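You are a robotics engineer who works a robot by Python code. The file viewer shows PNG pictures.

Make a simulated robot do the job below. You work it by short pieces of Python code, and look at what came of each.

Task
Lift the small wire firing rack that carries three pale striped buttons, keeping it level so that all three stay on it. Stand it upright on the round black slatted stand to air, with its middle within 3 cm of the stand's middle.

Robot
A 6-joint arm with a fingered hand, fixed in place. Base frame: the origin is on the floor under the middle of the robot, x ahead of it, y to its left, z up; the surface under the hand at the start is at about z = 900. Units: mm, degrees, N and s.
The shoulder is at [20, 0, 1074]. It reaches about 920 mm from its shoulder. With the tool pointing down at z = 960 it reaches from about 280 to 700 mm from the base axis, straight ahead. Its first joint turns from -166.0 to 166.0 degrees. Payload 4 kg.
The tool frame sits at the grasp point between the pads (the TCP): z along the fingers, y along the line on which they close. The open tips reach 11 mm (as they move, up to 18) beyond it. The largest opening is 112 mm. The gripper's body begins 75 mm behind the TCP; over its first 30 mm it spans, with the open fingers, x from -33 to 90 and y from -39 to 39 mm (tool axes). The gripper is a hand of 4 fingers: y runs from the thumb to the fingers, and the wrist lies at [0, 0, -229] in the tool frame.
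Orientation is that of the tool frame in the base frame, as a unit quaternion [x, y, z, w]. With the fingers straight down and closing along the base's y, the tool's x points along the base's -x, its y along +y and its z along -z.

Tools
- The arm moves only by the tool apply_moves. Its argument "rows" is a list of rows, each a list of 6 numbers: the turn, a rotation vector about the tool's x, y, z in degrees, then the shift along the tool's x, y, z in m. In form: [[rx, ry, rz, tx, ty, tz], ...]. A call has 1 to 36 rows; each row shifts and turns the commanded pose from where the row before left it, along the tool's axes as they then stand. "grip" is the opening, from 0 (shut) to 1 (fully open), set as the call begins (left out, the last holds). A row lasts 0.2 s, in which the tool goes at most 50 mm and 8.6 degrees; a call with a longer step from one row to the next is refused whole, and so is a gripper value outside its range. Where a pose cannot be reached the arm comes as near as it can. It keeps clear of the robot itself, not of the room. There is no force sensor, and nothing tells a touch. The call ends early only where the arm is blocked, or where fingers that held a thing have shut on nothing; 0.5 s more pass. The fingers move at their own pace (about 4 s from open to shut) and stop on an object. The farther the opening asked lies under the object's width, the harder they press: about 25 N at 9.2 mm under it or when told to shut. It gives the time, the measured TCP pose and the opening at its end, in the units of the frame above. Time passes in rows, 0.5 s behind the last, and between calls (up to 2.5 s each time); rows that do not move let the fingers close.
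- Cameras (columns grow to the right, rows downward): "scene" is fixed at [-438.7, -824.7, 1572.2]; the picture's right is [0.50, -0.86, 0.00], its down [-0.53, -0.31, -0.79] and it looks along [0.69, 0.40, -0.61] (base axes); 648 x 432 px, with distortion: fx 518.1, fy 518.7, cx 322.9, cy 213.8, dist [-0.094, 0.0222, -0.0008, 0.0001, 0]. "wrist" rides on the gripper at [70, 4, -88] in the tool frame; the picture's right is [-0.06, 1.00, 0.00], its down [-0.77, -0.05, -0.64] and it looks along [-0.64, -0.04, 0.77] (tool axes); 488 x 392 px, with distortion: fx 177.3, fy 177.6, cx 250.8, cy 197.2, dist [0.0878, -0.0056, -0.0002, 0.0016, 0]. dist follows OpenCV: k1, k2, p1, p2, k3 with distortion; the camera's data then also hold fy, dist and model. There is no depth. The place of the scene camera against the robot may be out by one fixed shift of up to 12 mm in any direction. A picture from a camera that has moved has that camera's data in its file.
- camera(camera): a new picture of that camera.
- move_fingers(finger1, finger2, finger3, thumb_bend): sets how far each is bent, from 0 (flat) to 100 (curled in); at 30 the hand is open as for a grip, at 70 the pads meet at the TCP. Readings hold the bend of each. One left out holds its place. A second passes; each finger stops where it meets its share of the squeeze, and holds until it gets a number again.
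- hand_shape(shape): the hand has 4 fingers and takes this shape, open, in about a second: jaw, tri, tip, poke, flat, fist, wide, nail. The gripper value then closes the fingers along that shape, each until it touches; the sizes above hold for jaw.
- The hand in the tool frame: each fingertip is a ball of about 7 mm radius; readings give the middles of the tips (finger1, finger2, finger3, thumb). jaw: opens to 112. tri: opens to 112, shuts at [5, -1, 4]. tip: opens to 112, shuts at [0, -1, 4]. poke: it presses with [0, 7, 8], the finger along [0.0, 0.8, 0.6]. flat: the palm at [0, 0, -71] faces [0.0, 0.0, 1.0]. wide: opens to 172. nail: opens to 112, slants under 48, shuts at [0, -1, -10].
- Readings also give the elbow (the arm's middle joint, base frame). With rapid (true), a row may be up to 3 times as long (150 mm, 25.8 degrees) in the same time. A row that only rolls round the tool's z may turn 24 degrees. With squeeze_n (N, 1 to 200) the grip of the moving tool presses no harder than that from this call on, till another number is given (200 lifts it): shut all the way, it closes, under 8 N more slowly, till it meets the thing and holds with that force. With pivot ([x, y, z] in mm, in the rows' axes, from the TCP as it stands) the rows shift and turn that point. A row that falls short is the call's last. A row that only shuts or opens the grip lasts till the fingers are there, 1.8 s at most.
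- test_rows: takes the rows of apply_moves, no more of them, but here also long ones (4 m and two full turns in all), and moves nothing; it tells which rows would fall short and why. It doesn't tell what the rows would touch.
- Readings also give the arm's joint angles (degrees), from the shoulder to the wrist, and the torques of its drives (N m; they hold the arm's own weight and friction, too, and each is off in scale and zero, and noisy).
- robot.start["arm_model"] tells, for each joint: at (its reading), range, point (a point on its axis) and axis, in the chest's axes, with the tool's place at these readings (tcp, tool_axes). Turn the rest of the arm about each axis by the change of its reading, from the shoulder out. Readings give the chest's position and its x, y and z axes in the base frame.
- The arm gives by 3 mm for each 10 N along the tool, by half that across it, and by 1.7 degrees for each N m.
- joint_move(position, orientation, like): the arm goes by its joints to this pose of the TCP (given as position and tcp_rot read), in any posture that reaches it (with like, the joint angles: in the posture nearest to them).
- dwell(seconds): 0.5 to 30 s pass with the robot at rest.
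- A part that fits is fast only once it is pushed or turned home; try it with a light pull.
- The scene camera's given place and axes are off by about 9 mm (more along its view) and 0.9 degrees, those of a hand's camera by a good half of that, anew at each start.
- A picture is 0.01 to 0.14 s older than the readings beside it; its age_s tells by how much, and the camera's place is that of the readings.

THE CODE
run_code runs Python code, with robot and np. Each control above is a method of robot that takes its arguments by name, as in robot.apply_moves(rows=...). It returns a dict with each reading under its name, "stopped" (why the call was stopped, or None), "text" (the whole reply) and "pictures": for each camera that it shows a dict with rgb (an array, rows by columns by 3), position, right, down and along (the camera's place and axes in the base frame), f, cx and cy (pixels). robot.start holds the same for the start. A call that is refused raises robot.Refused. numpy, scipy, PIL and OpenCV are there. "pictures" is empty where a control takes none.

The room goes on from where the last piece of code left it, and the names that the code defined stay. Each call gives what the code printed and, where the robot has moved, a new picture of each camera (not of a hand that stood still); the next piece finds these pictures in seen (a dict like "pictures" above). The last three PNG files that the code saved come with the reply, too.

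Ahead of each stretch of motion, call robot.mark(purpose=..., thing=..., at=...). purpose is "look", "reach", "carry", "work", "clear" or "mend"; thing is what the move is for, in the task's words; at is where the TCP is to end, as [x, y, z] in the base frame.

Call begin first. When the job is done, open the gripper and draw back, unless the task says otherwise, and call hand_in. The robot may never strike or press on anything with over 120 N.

Request:
begin()

```text
The code runs in /workdir/runs/start0.
t: 0.0
position: [35.5, -471.1, 1202.4]
tcp_rot: [0.0, 1.0, 0.0, 0.0]
opening: 112.1
shape: jaw
bend: [30.0, 30.0, 30.0, 30.0]
fingertips: [[18.8, 62.4, 5.0], [-0.2, 61.3, 5.4], [-19.0, 61.9, 4.6], [0.2, -64.2, 3.1]]
joint angles: [79.0, 29.6, 0.0, 60.4, 76.9, 90.0, 114.1]
joint torques: [-1.14, -18.93, -0.87, -6.75, -0.03, -0.15, 0.0]
elbow: [63.6, -218.5, 1393.5]
chest position: [0.3, 0.6, 1074.8]
chest axes: [[1.0, 0.0, 0.0], [0.0, 1.0, 0.0], [0.0, 0.0, 1.0]]
at 0 s; pictures: scene, wrist
```

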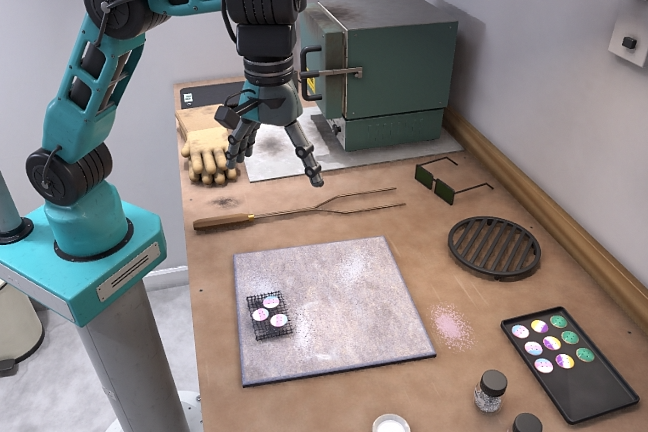

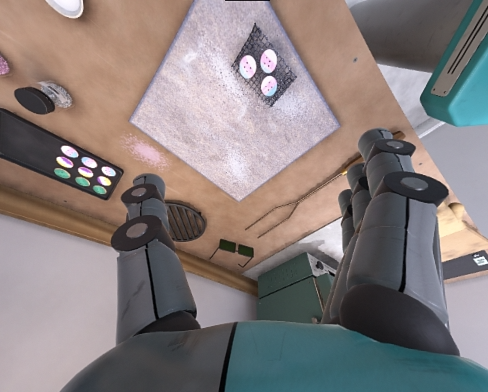

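```python
import cv2, json
from PIL import Image
s=robot.start
print({k:v for k,v in s.items() if k not in('pictures','text')})
for n,p in s['pictures'].items():
    print(n,{k:v for k,v in p.items() if k!='rgb'})
def crop(p,box,sc,name):
    im=Image.fromarray(p['rgb'] if isinstance(p,dict) else p).crop(box)
    im=im.resize((im.width*sc,im.height*sc),Image.BICUBIC); im.save(name)
P=s['pictures']
crop(P['scene'],(230,275,320,355),10,'a.png')
crop(P['wrist'],(220,15,310,115),10,'b.png')
crop(P['scene'],(435,200,555,295),8,'c.png')
```

```text
{'stopped': None, 't': 0.0, 'position': [35.5, -471.1, 1202.4], 'tcp_rot': [0.0, 1.0, 0.0, 0.0], 'opening': 112.1, 'shape': 'jaw', 'bend': [30.0, 30.0, 30.0, 30.0], 'fingertips': [[18.8, 62.4, 5.0], [-0.2, 61.3, 5.4], [-19.0, 61.9, 4.6], [0.2, -64.2, 3.1]], 'joint angles': [79.0, 29.6, 0.0, 60.4, 76.9, 90.0, 114.1], 'joint torques': [-1.14, -18.93, -0.87, -6.75, -0.03, -0.15, 0.0], 'elbow': [63.6, -218.5, 1393.5], 'chest position': [0.3, 0.6, 1074.8], 'chest axes': [[1.0, 0.0, 0.0], [0.0, 1.0, 0.0], [0.0, 0.0, 1.0]], 'arm_model': {'at': [78.96, 29.57, 0.0, 60.44, 76.95, 90.0, 114.09], 'range': [[-164.0, 164.0], [-84.0, 118.0], [0.0, 0.0], [2.0, 147.0], [-84.0, 84.0], [-115.0, 115.0], [-172.0, 172.0]], 'point': [[20.0, 0.0, -164.7], [20.0, 0.0, 0.0], [31.0, -56.4, 101.4], [62.9, -220.0, 319.5], [105.8, -439.7, 356.7], [34.9, -471.4, 356.7], [34.9, -471.4, 286.7]], 'axis': [[0.0, 0.0, -1.0], [0.9815, 0.1915, 0.0], [0.0, 0.0, 0.0], [0.9815, 0.1915, 0.0], [0.0, 0.0001, -1.0], [0.4082, -0.9129, -0.0001], [0.0, 0.0001, -1.0]], 'slides': [False, False, False, False, False, False, False], 'tcp': [34.9, -471.4, 128.0], 'tool_axes': [[-1.0, 0.0, 0.0], [0.0, 1.0, 0.0001], [0.0, 0.0001, -1.0]]}}
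scene {'position': array([-438.7, -824.7, 1572.2]), 'right': array([ 0.5029, -0.8643,  0.    ]), 'down': array([-0.5271, -0.3067, -0.7925]), 'along': array([ 0.685 ,  0.3986, -0.6098]), 'f': 518.1, 'cx': 322.9, 'cy': 213.8, 'fy': 518.7, 'dist': array([-0.094 ,  0.0222, -0.0008,  0.0001,  0.    ]), 'model': 'radial', 'age_s': 0.028}
wrist {'position': array([ -34.1, -466.8, 1289.4]), 'right': array([6.37e-02, 9.98e-01, 7.00e-04]), 'down': array([ 0.7655, -0.0492,  0.6415]), 'along': array([ 0.6402, -0.0403, -0.7671]), 'f': 177.3, 'cx': 250.8, 'cy': 197.2, 'fy': 177.6, 'dist': array([ 0.0878, -0.0056, -0.0002,  0.0016,  0.    ]), 'model': 'radial', 'age_s': 0.017}
at 0 s; pictures: a.png, b.png, c.png
```

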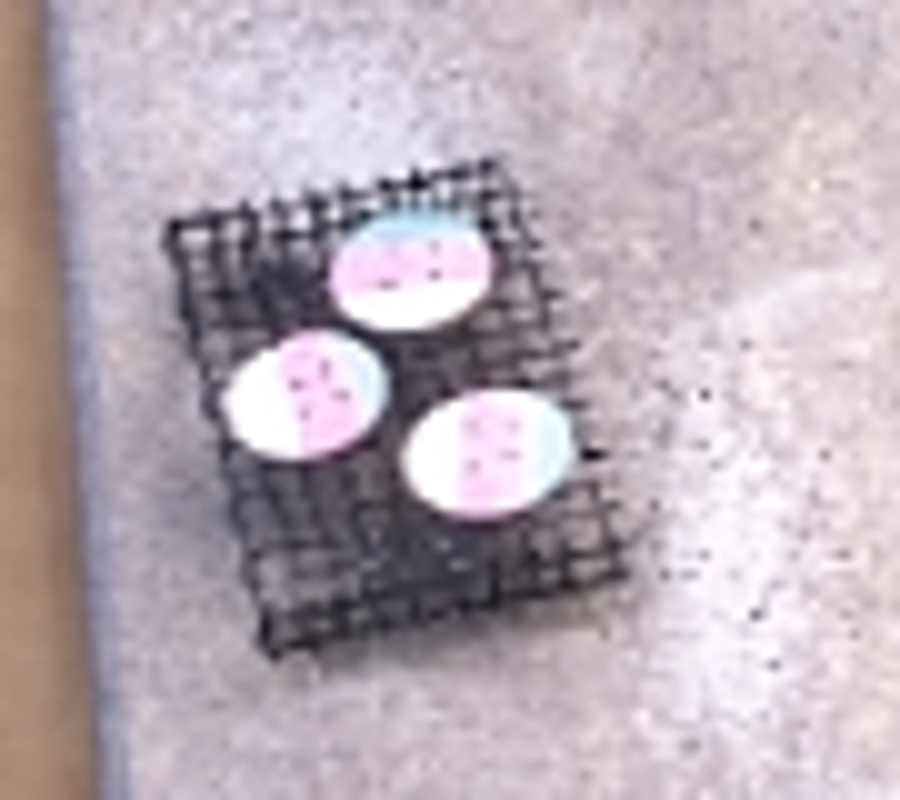

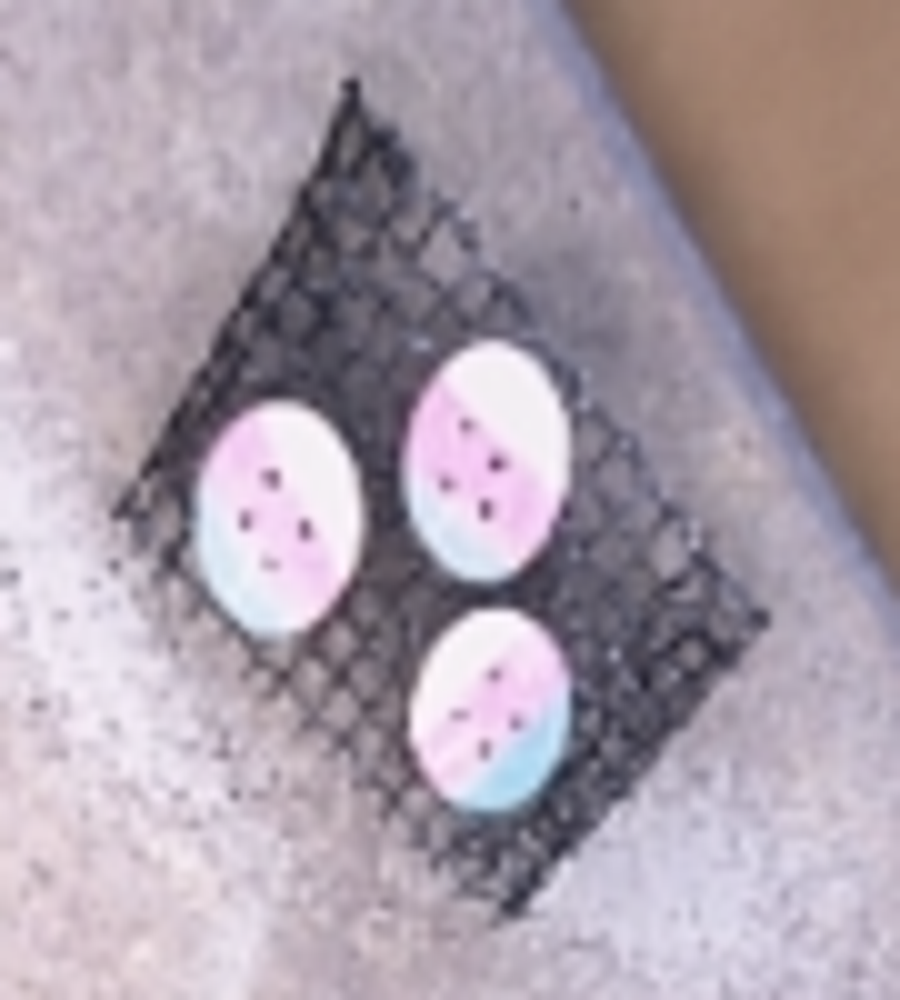

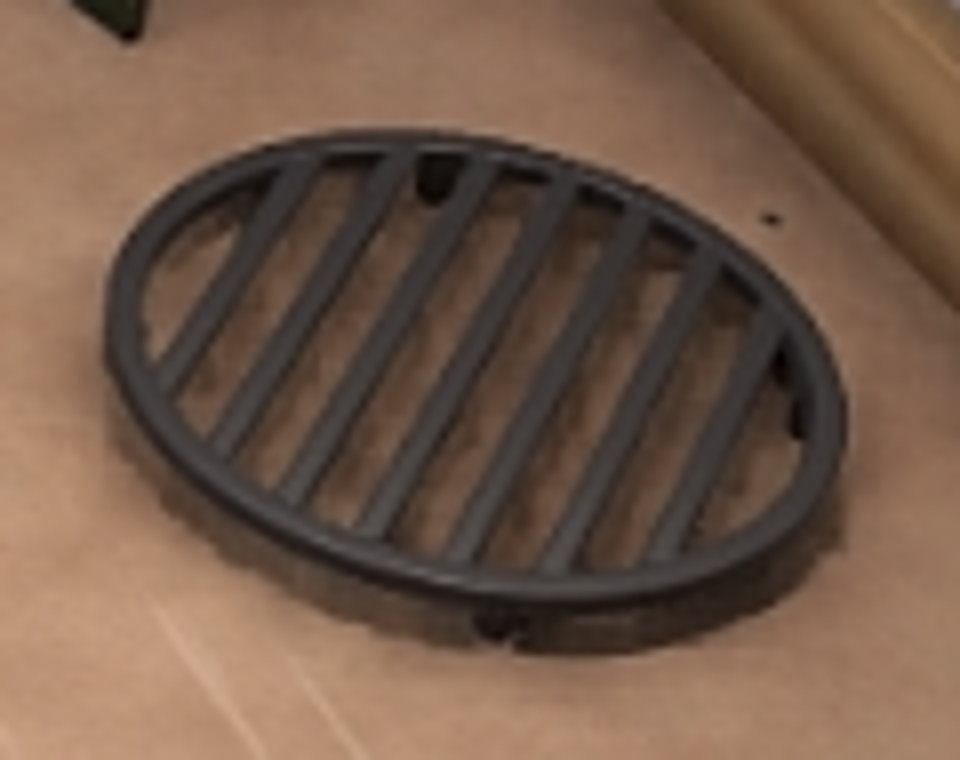

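```python
def KD(p):
    return np.array([[p['f'],0,p['cx']],[0,p['fy'],p['cy']],[0,0,1.]]),np.array(p['dist'],float)
def Rm(p): return np.array([p['right'],p['down'],p['along']]).T
def ray(p,uv):
    K,D=KD(p)
    x=cv2.undistortPointsIter(np.array([[uv]],float),K,D,None,None,(3,100,1e-9))[0,0]
    d=Rm(p)@np.array([x[0],x[1],1]); return np.array(p['position'],float),d/np.linalg.norm(d)
def onz(p,uv,z):
    o,d=ray(p,uv); return o+d*(z-o[2])/d[2]
def proj(p,X):
    K,D=KD(p); X=np.atleast_2d(np.array(X,float))
    c=(X-p['position'])@Rm(p)
    return cv2.projectPoints(c,np.zeros(3),np.zeros(3),K,D)[0][:,0]
def tri(*obs):
    A=np.zeros((3,3));b=np.zeros(3);rs=[]
    for p,uv in obs:
        o,d=ray(p,uv);M=np.eye(3)-np.outer(d,d);A+=M;b+=M@o;rs.append((o,M))
    X=np.linalg.solve(A,b)
    return X.round(1),[round(np.linalg.norm(M@(X-o)),1) for o,M in rs]
np.set_printoptions(suppress=True,precision=2)
S0,W0=P['scene'],P['wrist']
sa=lambda x,y:(230+x/10-.5,275+y/10-.5)
wb=lambda x,y:(220+x/10-.5,15+y/10-.5)
pairs={'b1':(sa(411,270),wb(490,710)),'b2':(sa(305,395),wb(487,460)),'b3':(sa(490,453),wb(278,517)),
'c1':(sa(168,225),wb(770,617)),'c2':(sa(500,160),wb(510,915)),'c3':(sa(625,550),wb(115,517)),'c4':(sa(262,625),wb(352,80))}
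for k,(a,b) in pairs.items(): print(k,tri((S0,a),(W0,b)))
crop(S0,(220,220,450,400),5,'a.png')
crop(W0,(110,0,360,260),5,'b.png')
crop(S0,(0,0,648,432),2,'c.png')
```

```text
b1 (array([  26.4, -445.3,  930. ]), [np.float64(6.8), np.float64(6.8)])
b2 (array([  -5.6, -446.4,  931.4]), [np.float64(6.8), np.float64(6.8)])
b3 (array([  -0.8, -479.3,  930.7]), [np.float64(6.9), np.float64(6.9)])
c1 (array([  18.1, -399.7,  925.2]), [np.float64(7.3), np.float64(7.3)])
c2 (array([  59. , -440.8,  924.2]), [np.float64(6.9), np.float64(6.9)])
c3 (array([  -1.7, -505.7,  923.2]), [np.float64(6.8), np.float64(6.8)])
c4 (array([ -46. , -466.1,  928.5]), [np.float64(7.3), np.float64(7.3)])
at 0 s; pictures: a.png, b.png, c.png
```

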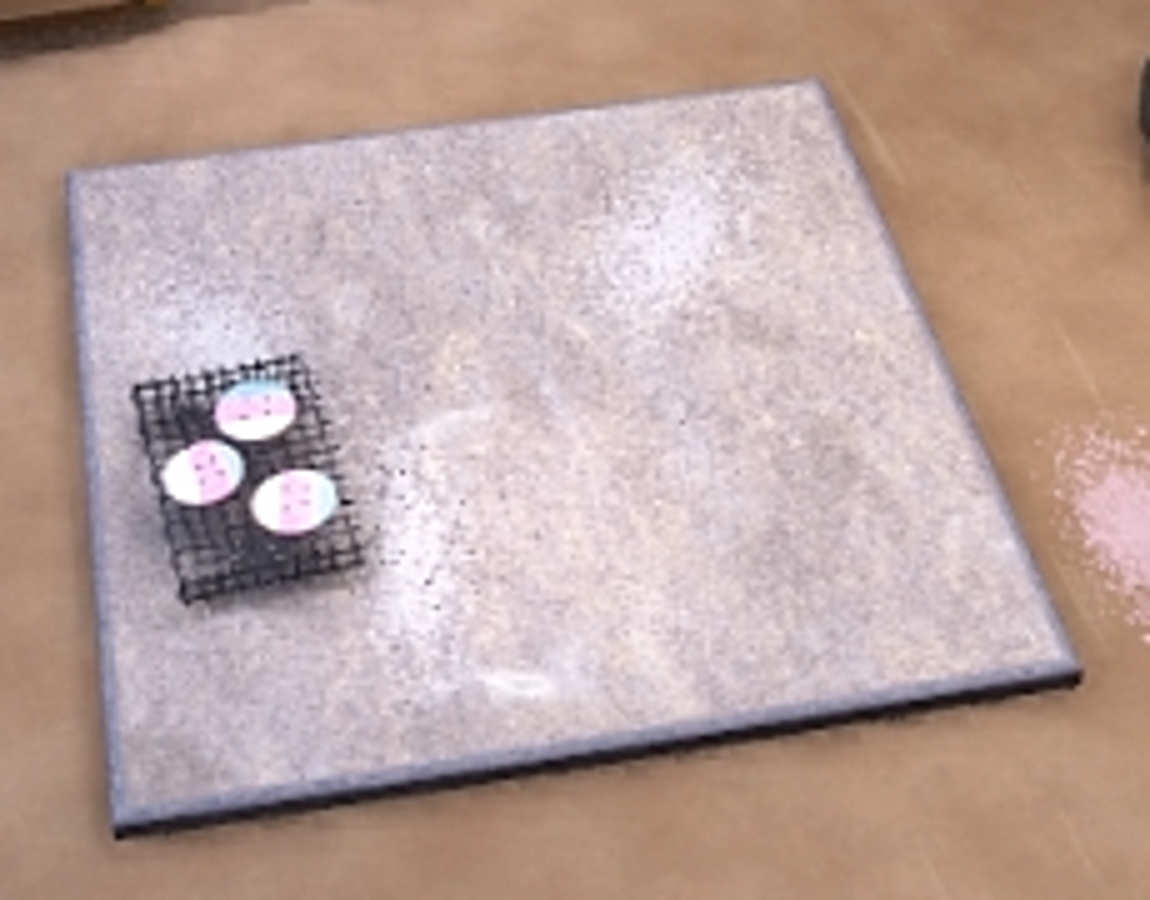

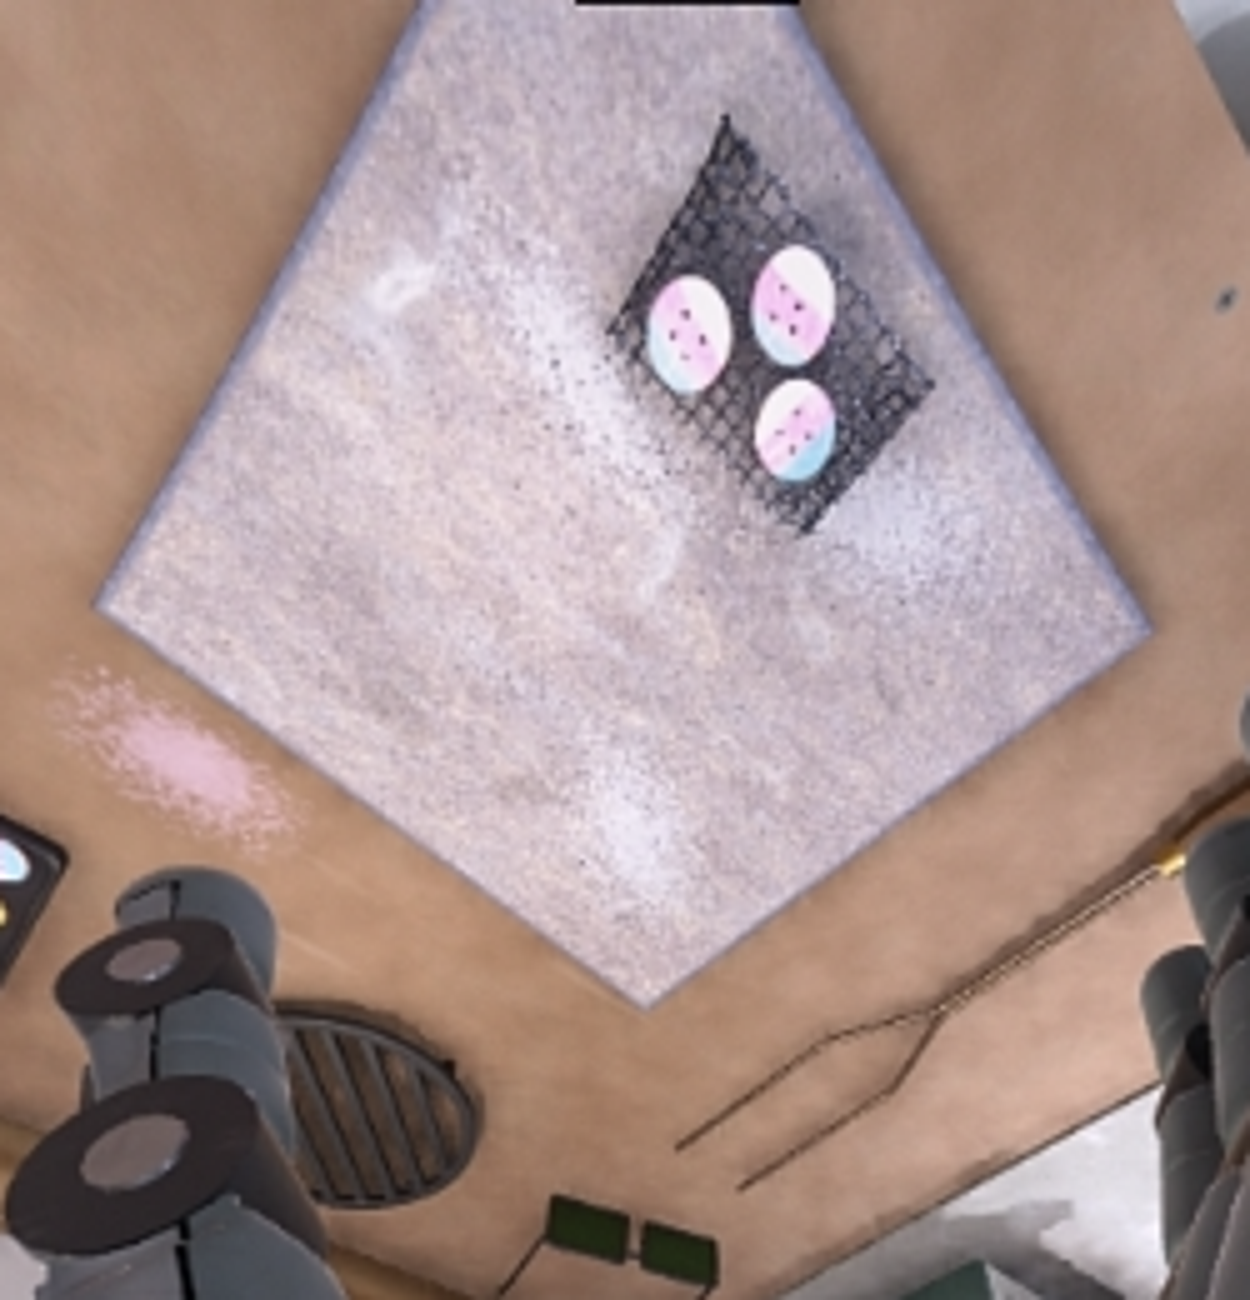

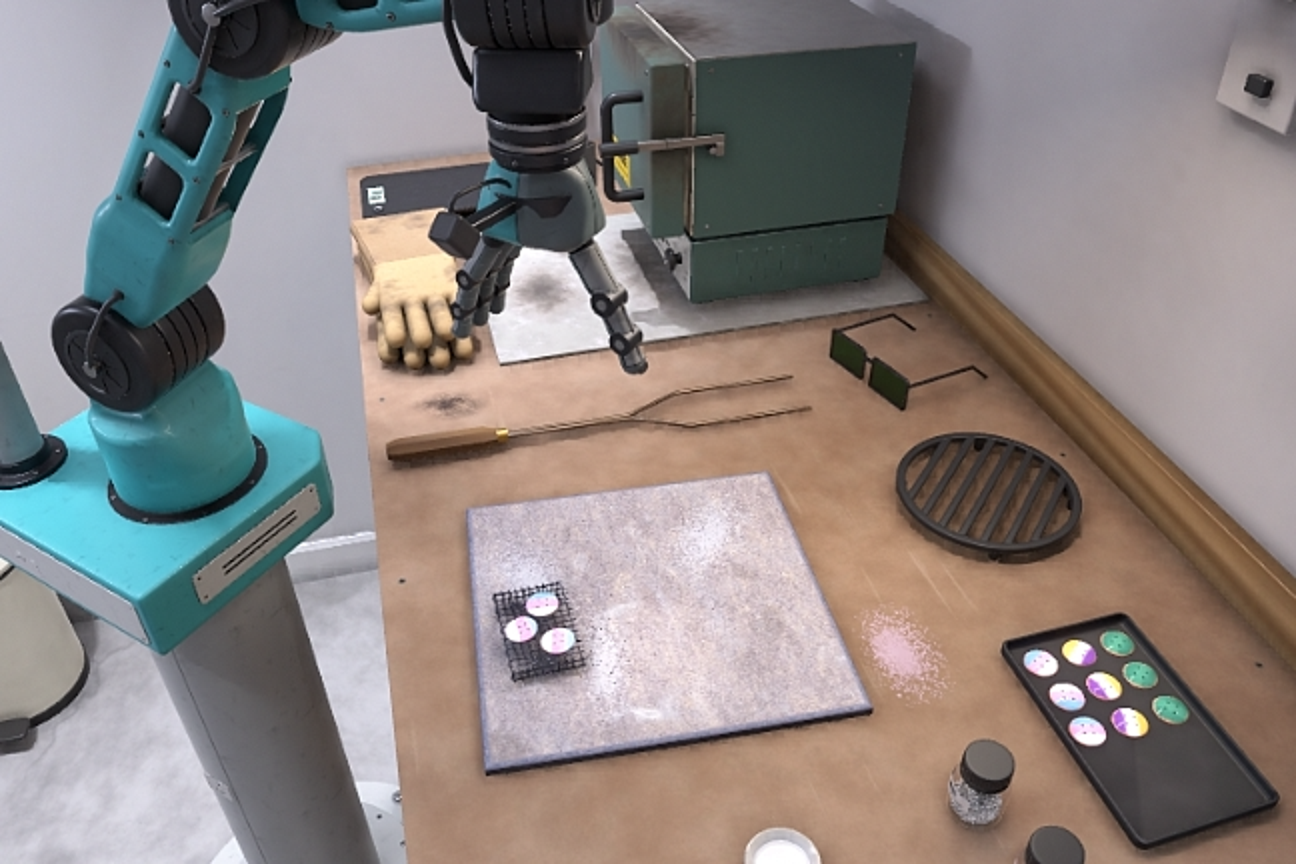

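```python
sa2=lambda x,y:(220+x/5-.5,220+y/5-.5)
wb2=lambda x,y:(110+x/5-.5,y/5-.5)
s2=lambda x,y:(x/2-.5,y/2-.5)
pairs.update({'t1':(sa2(66,172),wb2(1155,632)),'t2':(sa2(820,78),wb2(647,1013)),'t3':(sa2(1083,670),wb2(93,606)),
'f1':(s2(811,408),wb2(676,1149)),'f2':(s2(792,376.5),wb2(739,1189)),'spot':(s2(402,581),wb2(1226,298))})
for k,(a,b) in pairs.items(): print(k,tri((S0,a),(W0,b)))
print(onz(S0,sa2(114,826),910))
sc=lambda x,y:(435+x/8-.5,200+y/8-.5)
for z in (910,920,930):
    print(z,onz(S0,sc(470,355),z),onz(S0,sc(570,165),z),onz(S0,sc(360,560),z))
crop(S0,(205,90,345,200),8,'a.png')
crop(W0,(0,0,488,392),3,'b.png')
```

```text
b1 (array([  26.4, -445.3,  930. ]), [np.float64(6.8), np.float64(6.8)])
b2 (array([  -5.6, -446.4,  931.4]), [np.float64(6.8), np.float64(6.8)])
b3 (array([  -0.8, -479.3,  930.7]), [np.float64(6.9), np.float64(6.9)])
c1 (array([  18.1, -399.7,  925.2]), [np.float64(7.3), np.float64(7.3)])
c2 (array([  59. , -440.8,  924.2]), [np.float64(6.9), np.float64(6.9)])
c3 (array([  -1.7, -505.7,  923.2]), [np.float64(6.8), np.float64(6.8)])
c4 (array([ -46. , -466.1,  928.5]), [np.float64(7.3), np.float64(7.3)])
t1 (array([ 110.8, -296.5,  905.6]), [np.float64(6.6), np.float64(6.6)])
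t2 (array([ 315.2, -525.2,  896.6]), [np.float64(3.9), np.float64(3.9)])
t3 (array([  76.6, -722.6,  909.9]), [np.float64(7.1), np.float64(7.1)])
f1 (array([ 445.7, -518.6,  890.7]), [np.float64(3.2), np.float64(3.2)])
f2 (array([ 489.3, -476.6,  892.6]), [np.float64(2.7), np.float64(2.7)])
spot (array([   6. , -305.2,  905.8]), [np.float64(6.8), np.float64(6.8)])
[-113.27 -497.23  910.  ]
910 [ 389.83 -730.43  910.  ] [ 478.21 -732.59  910.  ] [ 304.86 -728.09  910.  ]
920 [ 377.32 -731.85  920.  ] [ 464.36 -733.99  920.  ] [ 293.63 -729.55  920.  ]
930 [ 364.81 -733.28  930.  ] [ 450.51 -735.38  930.  ] [ 282.4  -731.01  930.  ]
at 0 s; pictures: a.png, b.png
```

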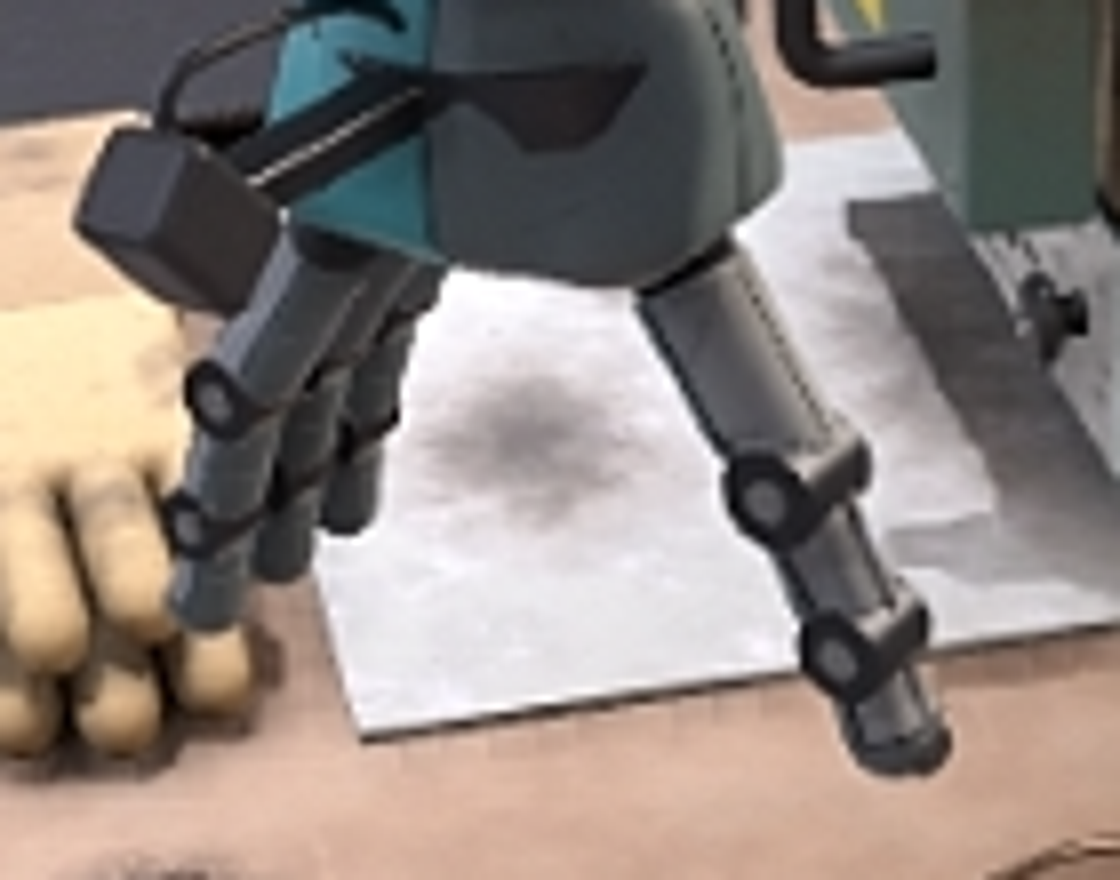

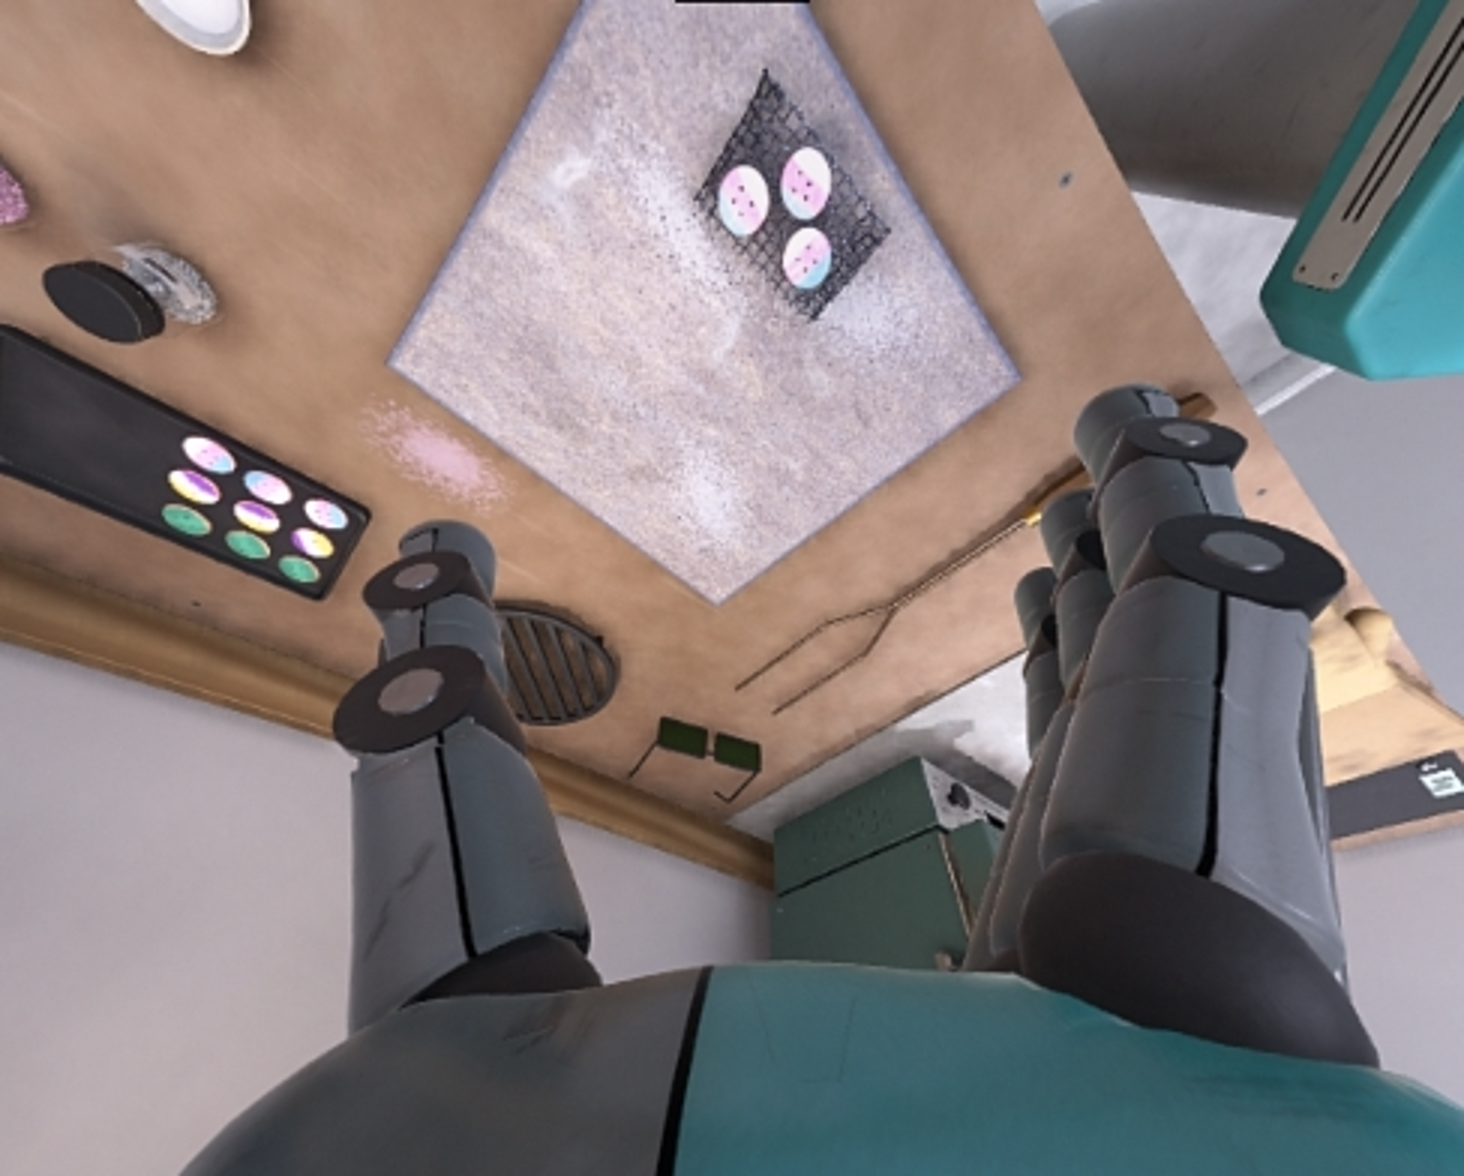

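```python
from scipy.spatial.transform import Rotation as Ro
from scipy.optimize import least_squares
from PIL import ImageDraw
am=s['arm_model']; chest=np.array([0,0,1074.4])
def fk(q,pts=False):
    R=np.eye(3);t=np.zeros(3);pp=[]
    for i in range(7):
        a=np.array(am['axis'][i]);p=np.array(am['point'][i])
        pp.append(R@p+t+chest)
        if np.linalg.norm(a)<.5: continue
        Ri=Ro.from_rotvec(a/np.linalg.norm(a)*np.radians(q[i]-am['at'][i])).as_matrix()
        t=t+R@(p-Ri@p);R=R@Ri
    X=R@np.array(am['tcp'])+t+chest;Rt=R@np.array(am['tool_axes']).T
    return (X,Rt,pp) if pts else (X,Rt)
idx=[0,1,3,4,5,6];rng=np.array(am['range'])[idx]
def ik(X,R,q0):
    def f(v):
        q=np.zeros(7);q[idx]=v;x,r=fk(q)
        return np.r_[x-X,300*Ro.from_matrix(r@R.T).as_rotvec()]
    r=least_squares(f,np.clip(np.array(q0,float)[idx],rng[:,0]+.01,rng[:,1]-.01),bounds=(rng[:,0],rng[:,1]))
    q=np.zeros(7);q[idx]=r.x;return q,np.linalg.norm(r.fun)
def ori(head,tilt):
    h=np.radians(head);t=np.radians(tilt);u=np.array([np.cos(h),np.sin(h),0]);up=np.array([0,0,1.])
    x=u*np.cos(t)+up*np.sin(t);z=u*np.sin(t)-up*np.cos(t)
    return np.array([x,np.cross(z,x),z]).T
for t in (20,25,30,35,40):
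    print(t,ik(np.array([370,-728,930]),ori(-64.3,t),[64,70,0,40,0,40,90]),ik(np.array([7,-453,922]),ori(-43.5,t),[90,40,0,90,0,30,45]))
def over(p,box,scl,pts,name,rad=None):
    im=Image.fromarray(p['rgb']).crop(box);im=im.resize((im.width*scl,im.height*scl),Image.BICUBIC);d=ImageDraw.Draw(im)
    for X in pts:
        u,v=proj(p,X)[0];u=(u+.5-box[0])*scl;v=(v+.5-box[1])*scl
        r=2 if rad is None else rad*p['f']/((np.array(X)-p['position'])@p['along'])*scl
        d.ellipse([u-r,v-r,u+r,v+r],outline=(255,0,0))
    im.save(name)
def pose(r): return np.array(r['position'],float),Ro.from_quat(r['tcp_rot']).as_matrix()
def tips(r):
    X,R=pose(r);return X+np.array(r['fingertips'])@R.T
over(S0,(205,90,345,200),8,tips(s),'a.png',7)
over(W0,(0,0,488,392),3,tips(s),'b.png',7)
pp=fk(am['at'],True)[2]
over(S0,(0,0,330,340),4,[[20,0,z] for z in range(860,1100,10)]+pp+[[35.5,-471.1,z] for z in range(1200,1440,10)],'c.png')
```

```text
20 (array([64.33, 79.31,  0.  , 12.52, -0.02, 64.66, 89.99]), np.float64(31.368343916602594)) (array([103.29,  31.73,   0.  , 121.24, -17.9 ,  15.89,  36.83]), np.float64(2.2171546524783762e-13))
25 (array([64.33, 79.67,  0.  , 12.52, -0.02, 61.03, 89.99]), np.float64(16.131099448623672)) (array([106.47,  32.2 ,   0.  , 123.49, -22.58,  11.43,  34.09]), np.float64(3.0517175995194137e-13))
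30 (array([64.33, 80.11,  0.  , 12.52, -0.03, 57.24, 89.99]), np.float64(1.15686440571596)) (array([109.7 ,  33.15,   0.  , 125.54, -27.46,   7.28,  30.76]), np.float64(4.999693183955216e-13))
35 (array([64.33, 69.99,  0.  , 37.48, -0.02, 37.54, 89.98]), np.float64(4.3395344346317437e-13)) (array([112.95,  34.61,   0.  , 127.39, -32.55,   3.54,  26.85]), np.float64(8.019205242227293e-12))
40 (array([64.33, 66.36,  0.  , 48.07, -0.02, 25.57, 89.98]), np.float64(3.86898446160212e-13)) (array([116.15,  36.59,   0.  , 129.  , -37.84,   0.29,  22.41]), np.float64(3.7767235691048236e-13))
at 0 s; pictures: a.png, b.png, c.png
```

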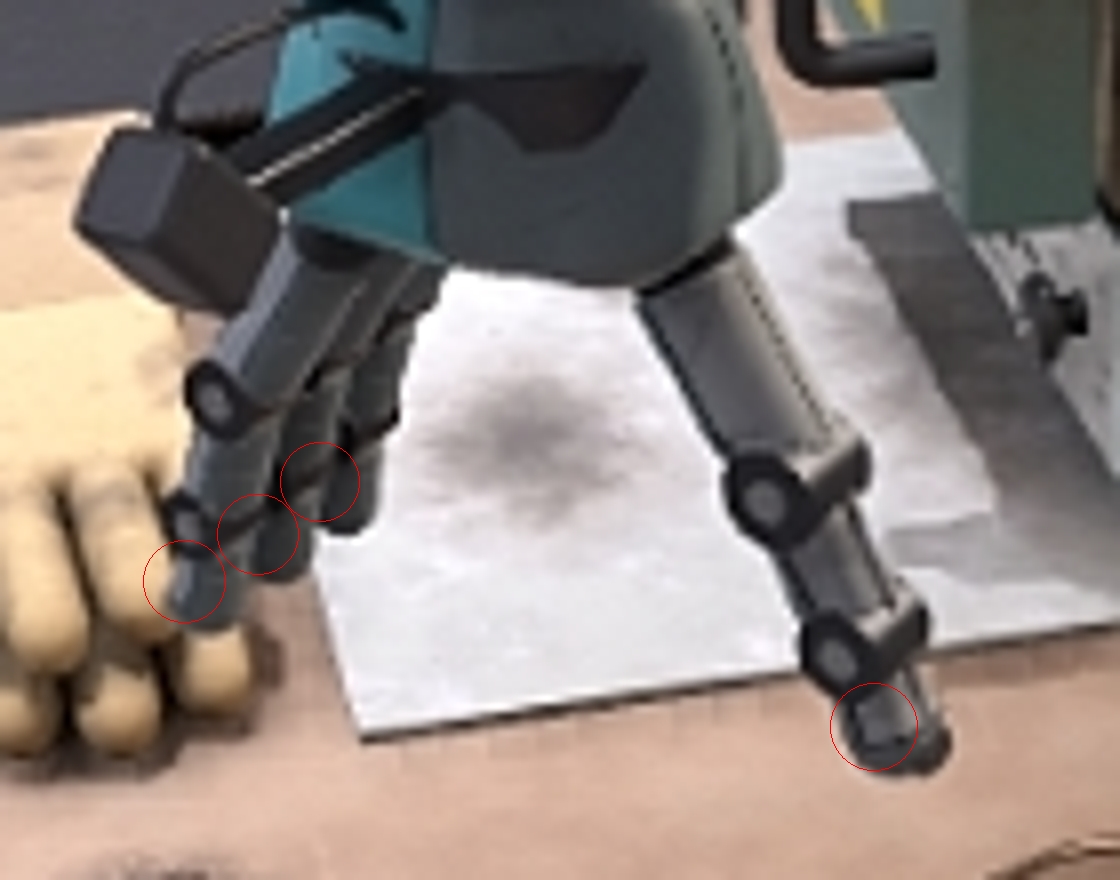

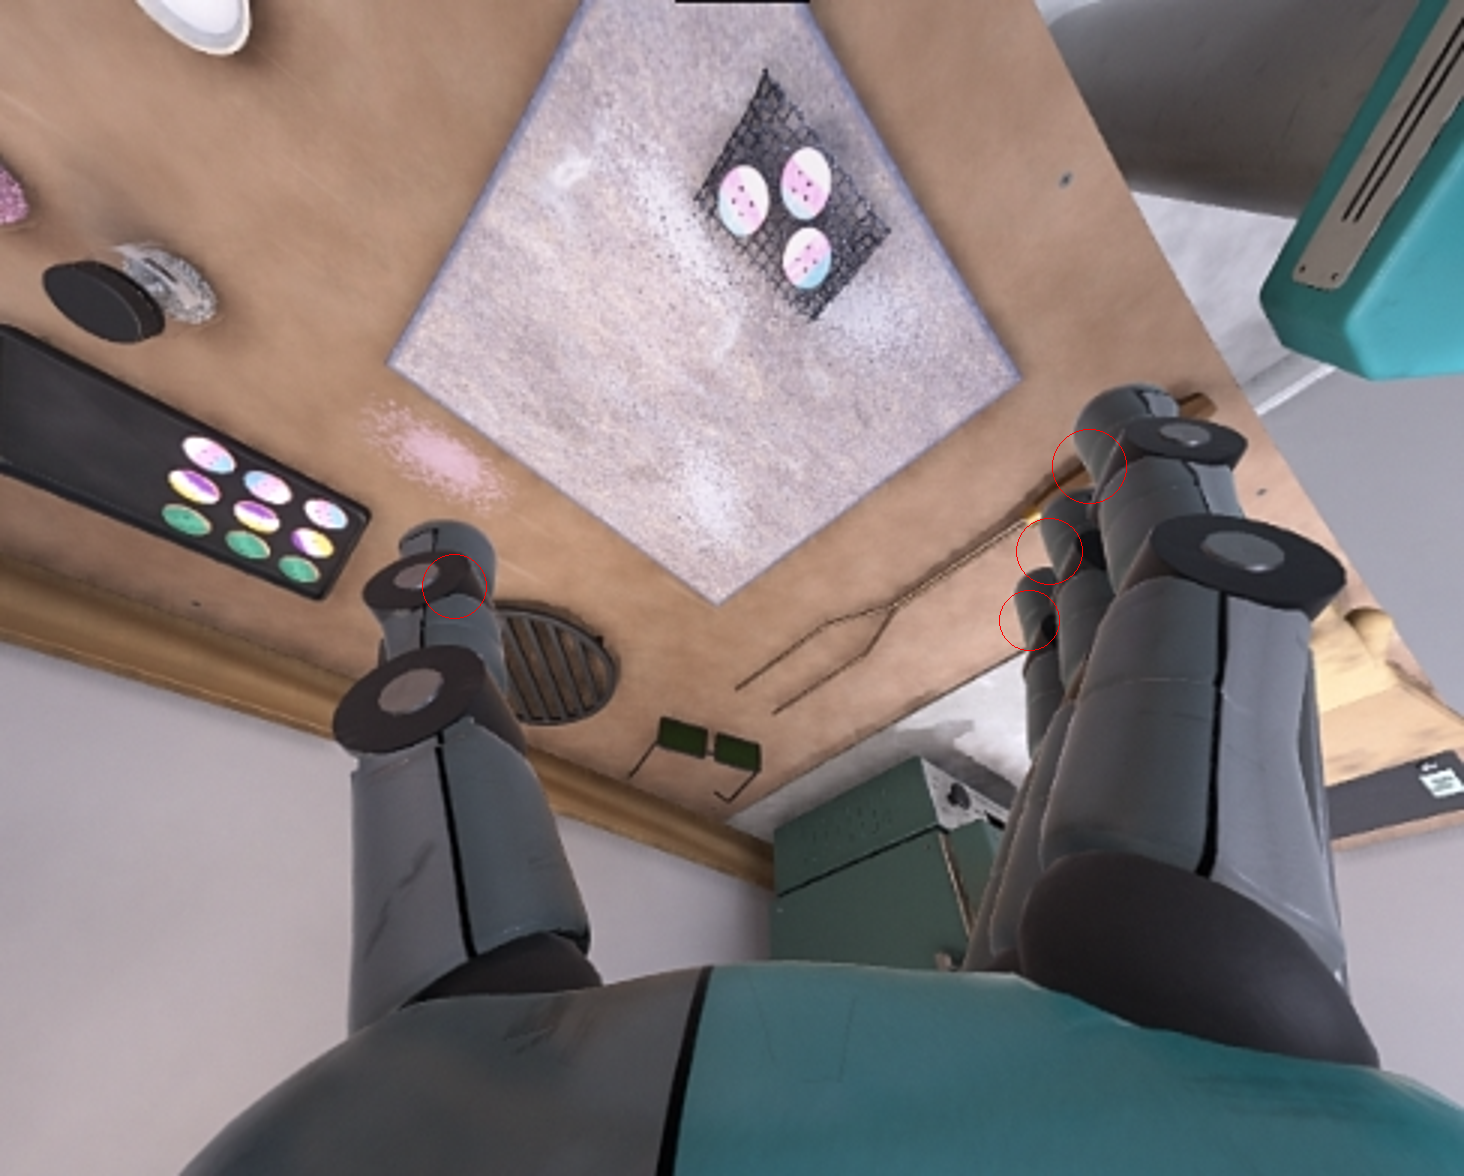

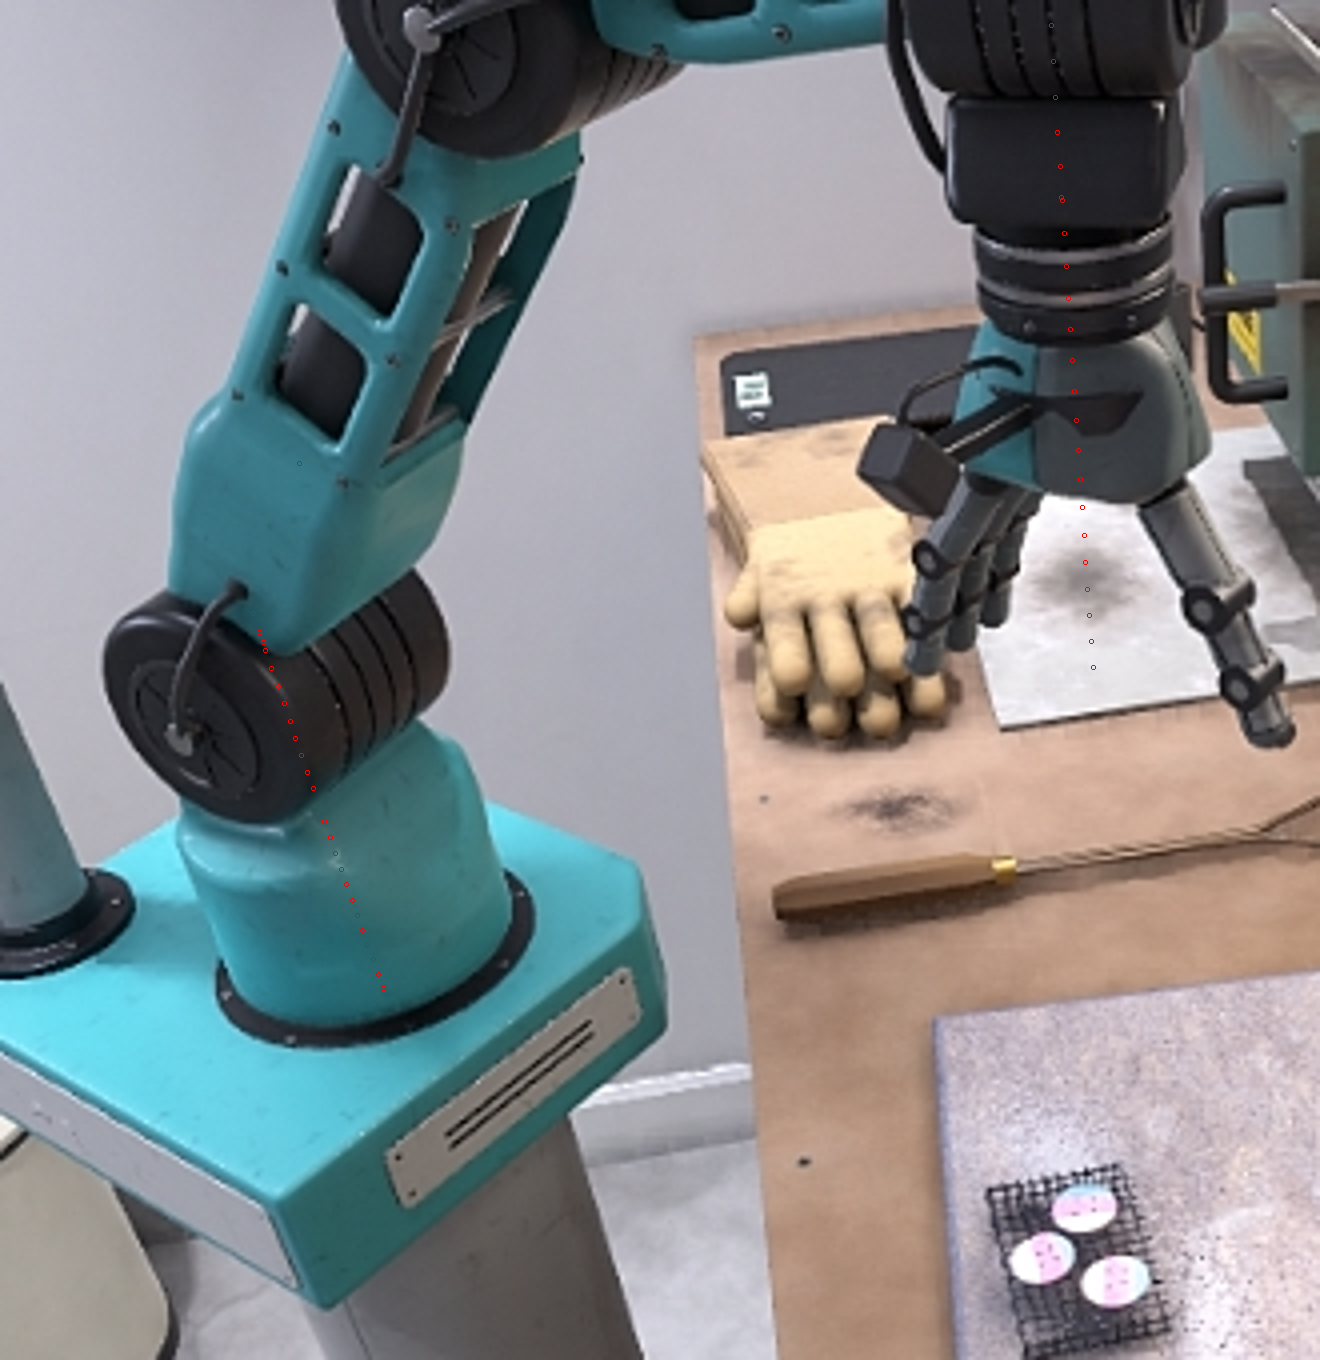

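```python
crop(S0,(465,295,648,432),7,'a.png')
crop(W0,(0,70,130,215),9,'b.png')
crop(W0,(160,190,340,310),7,'c.png')
```

```text
at 0 s; pictures: a.png, b.png, c.png
```

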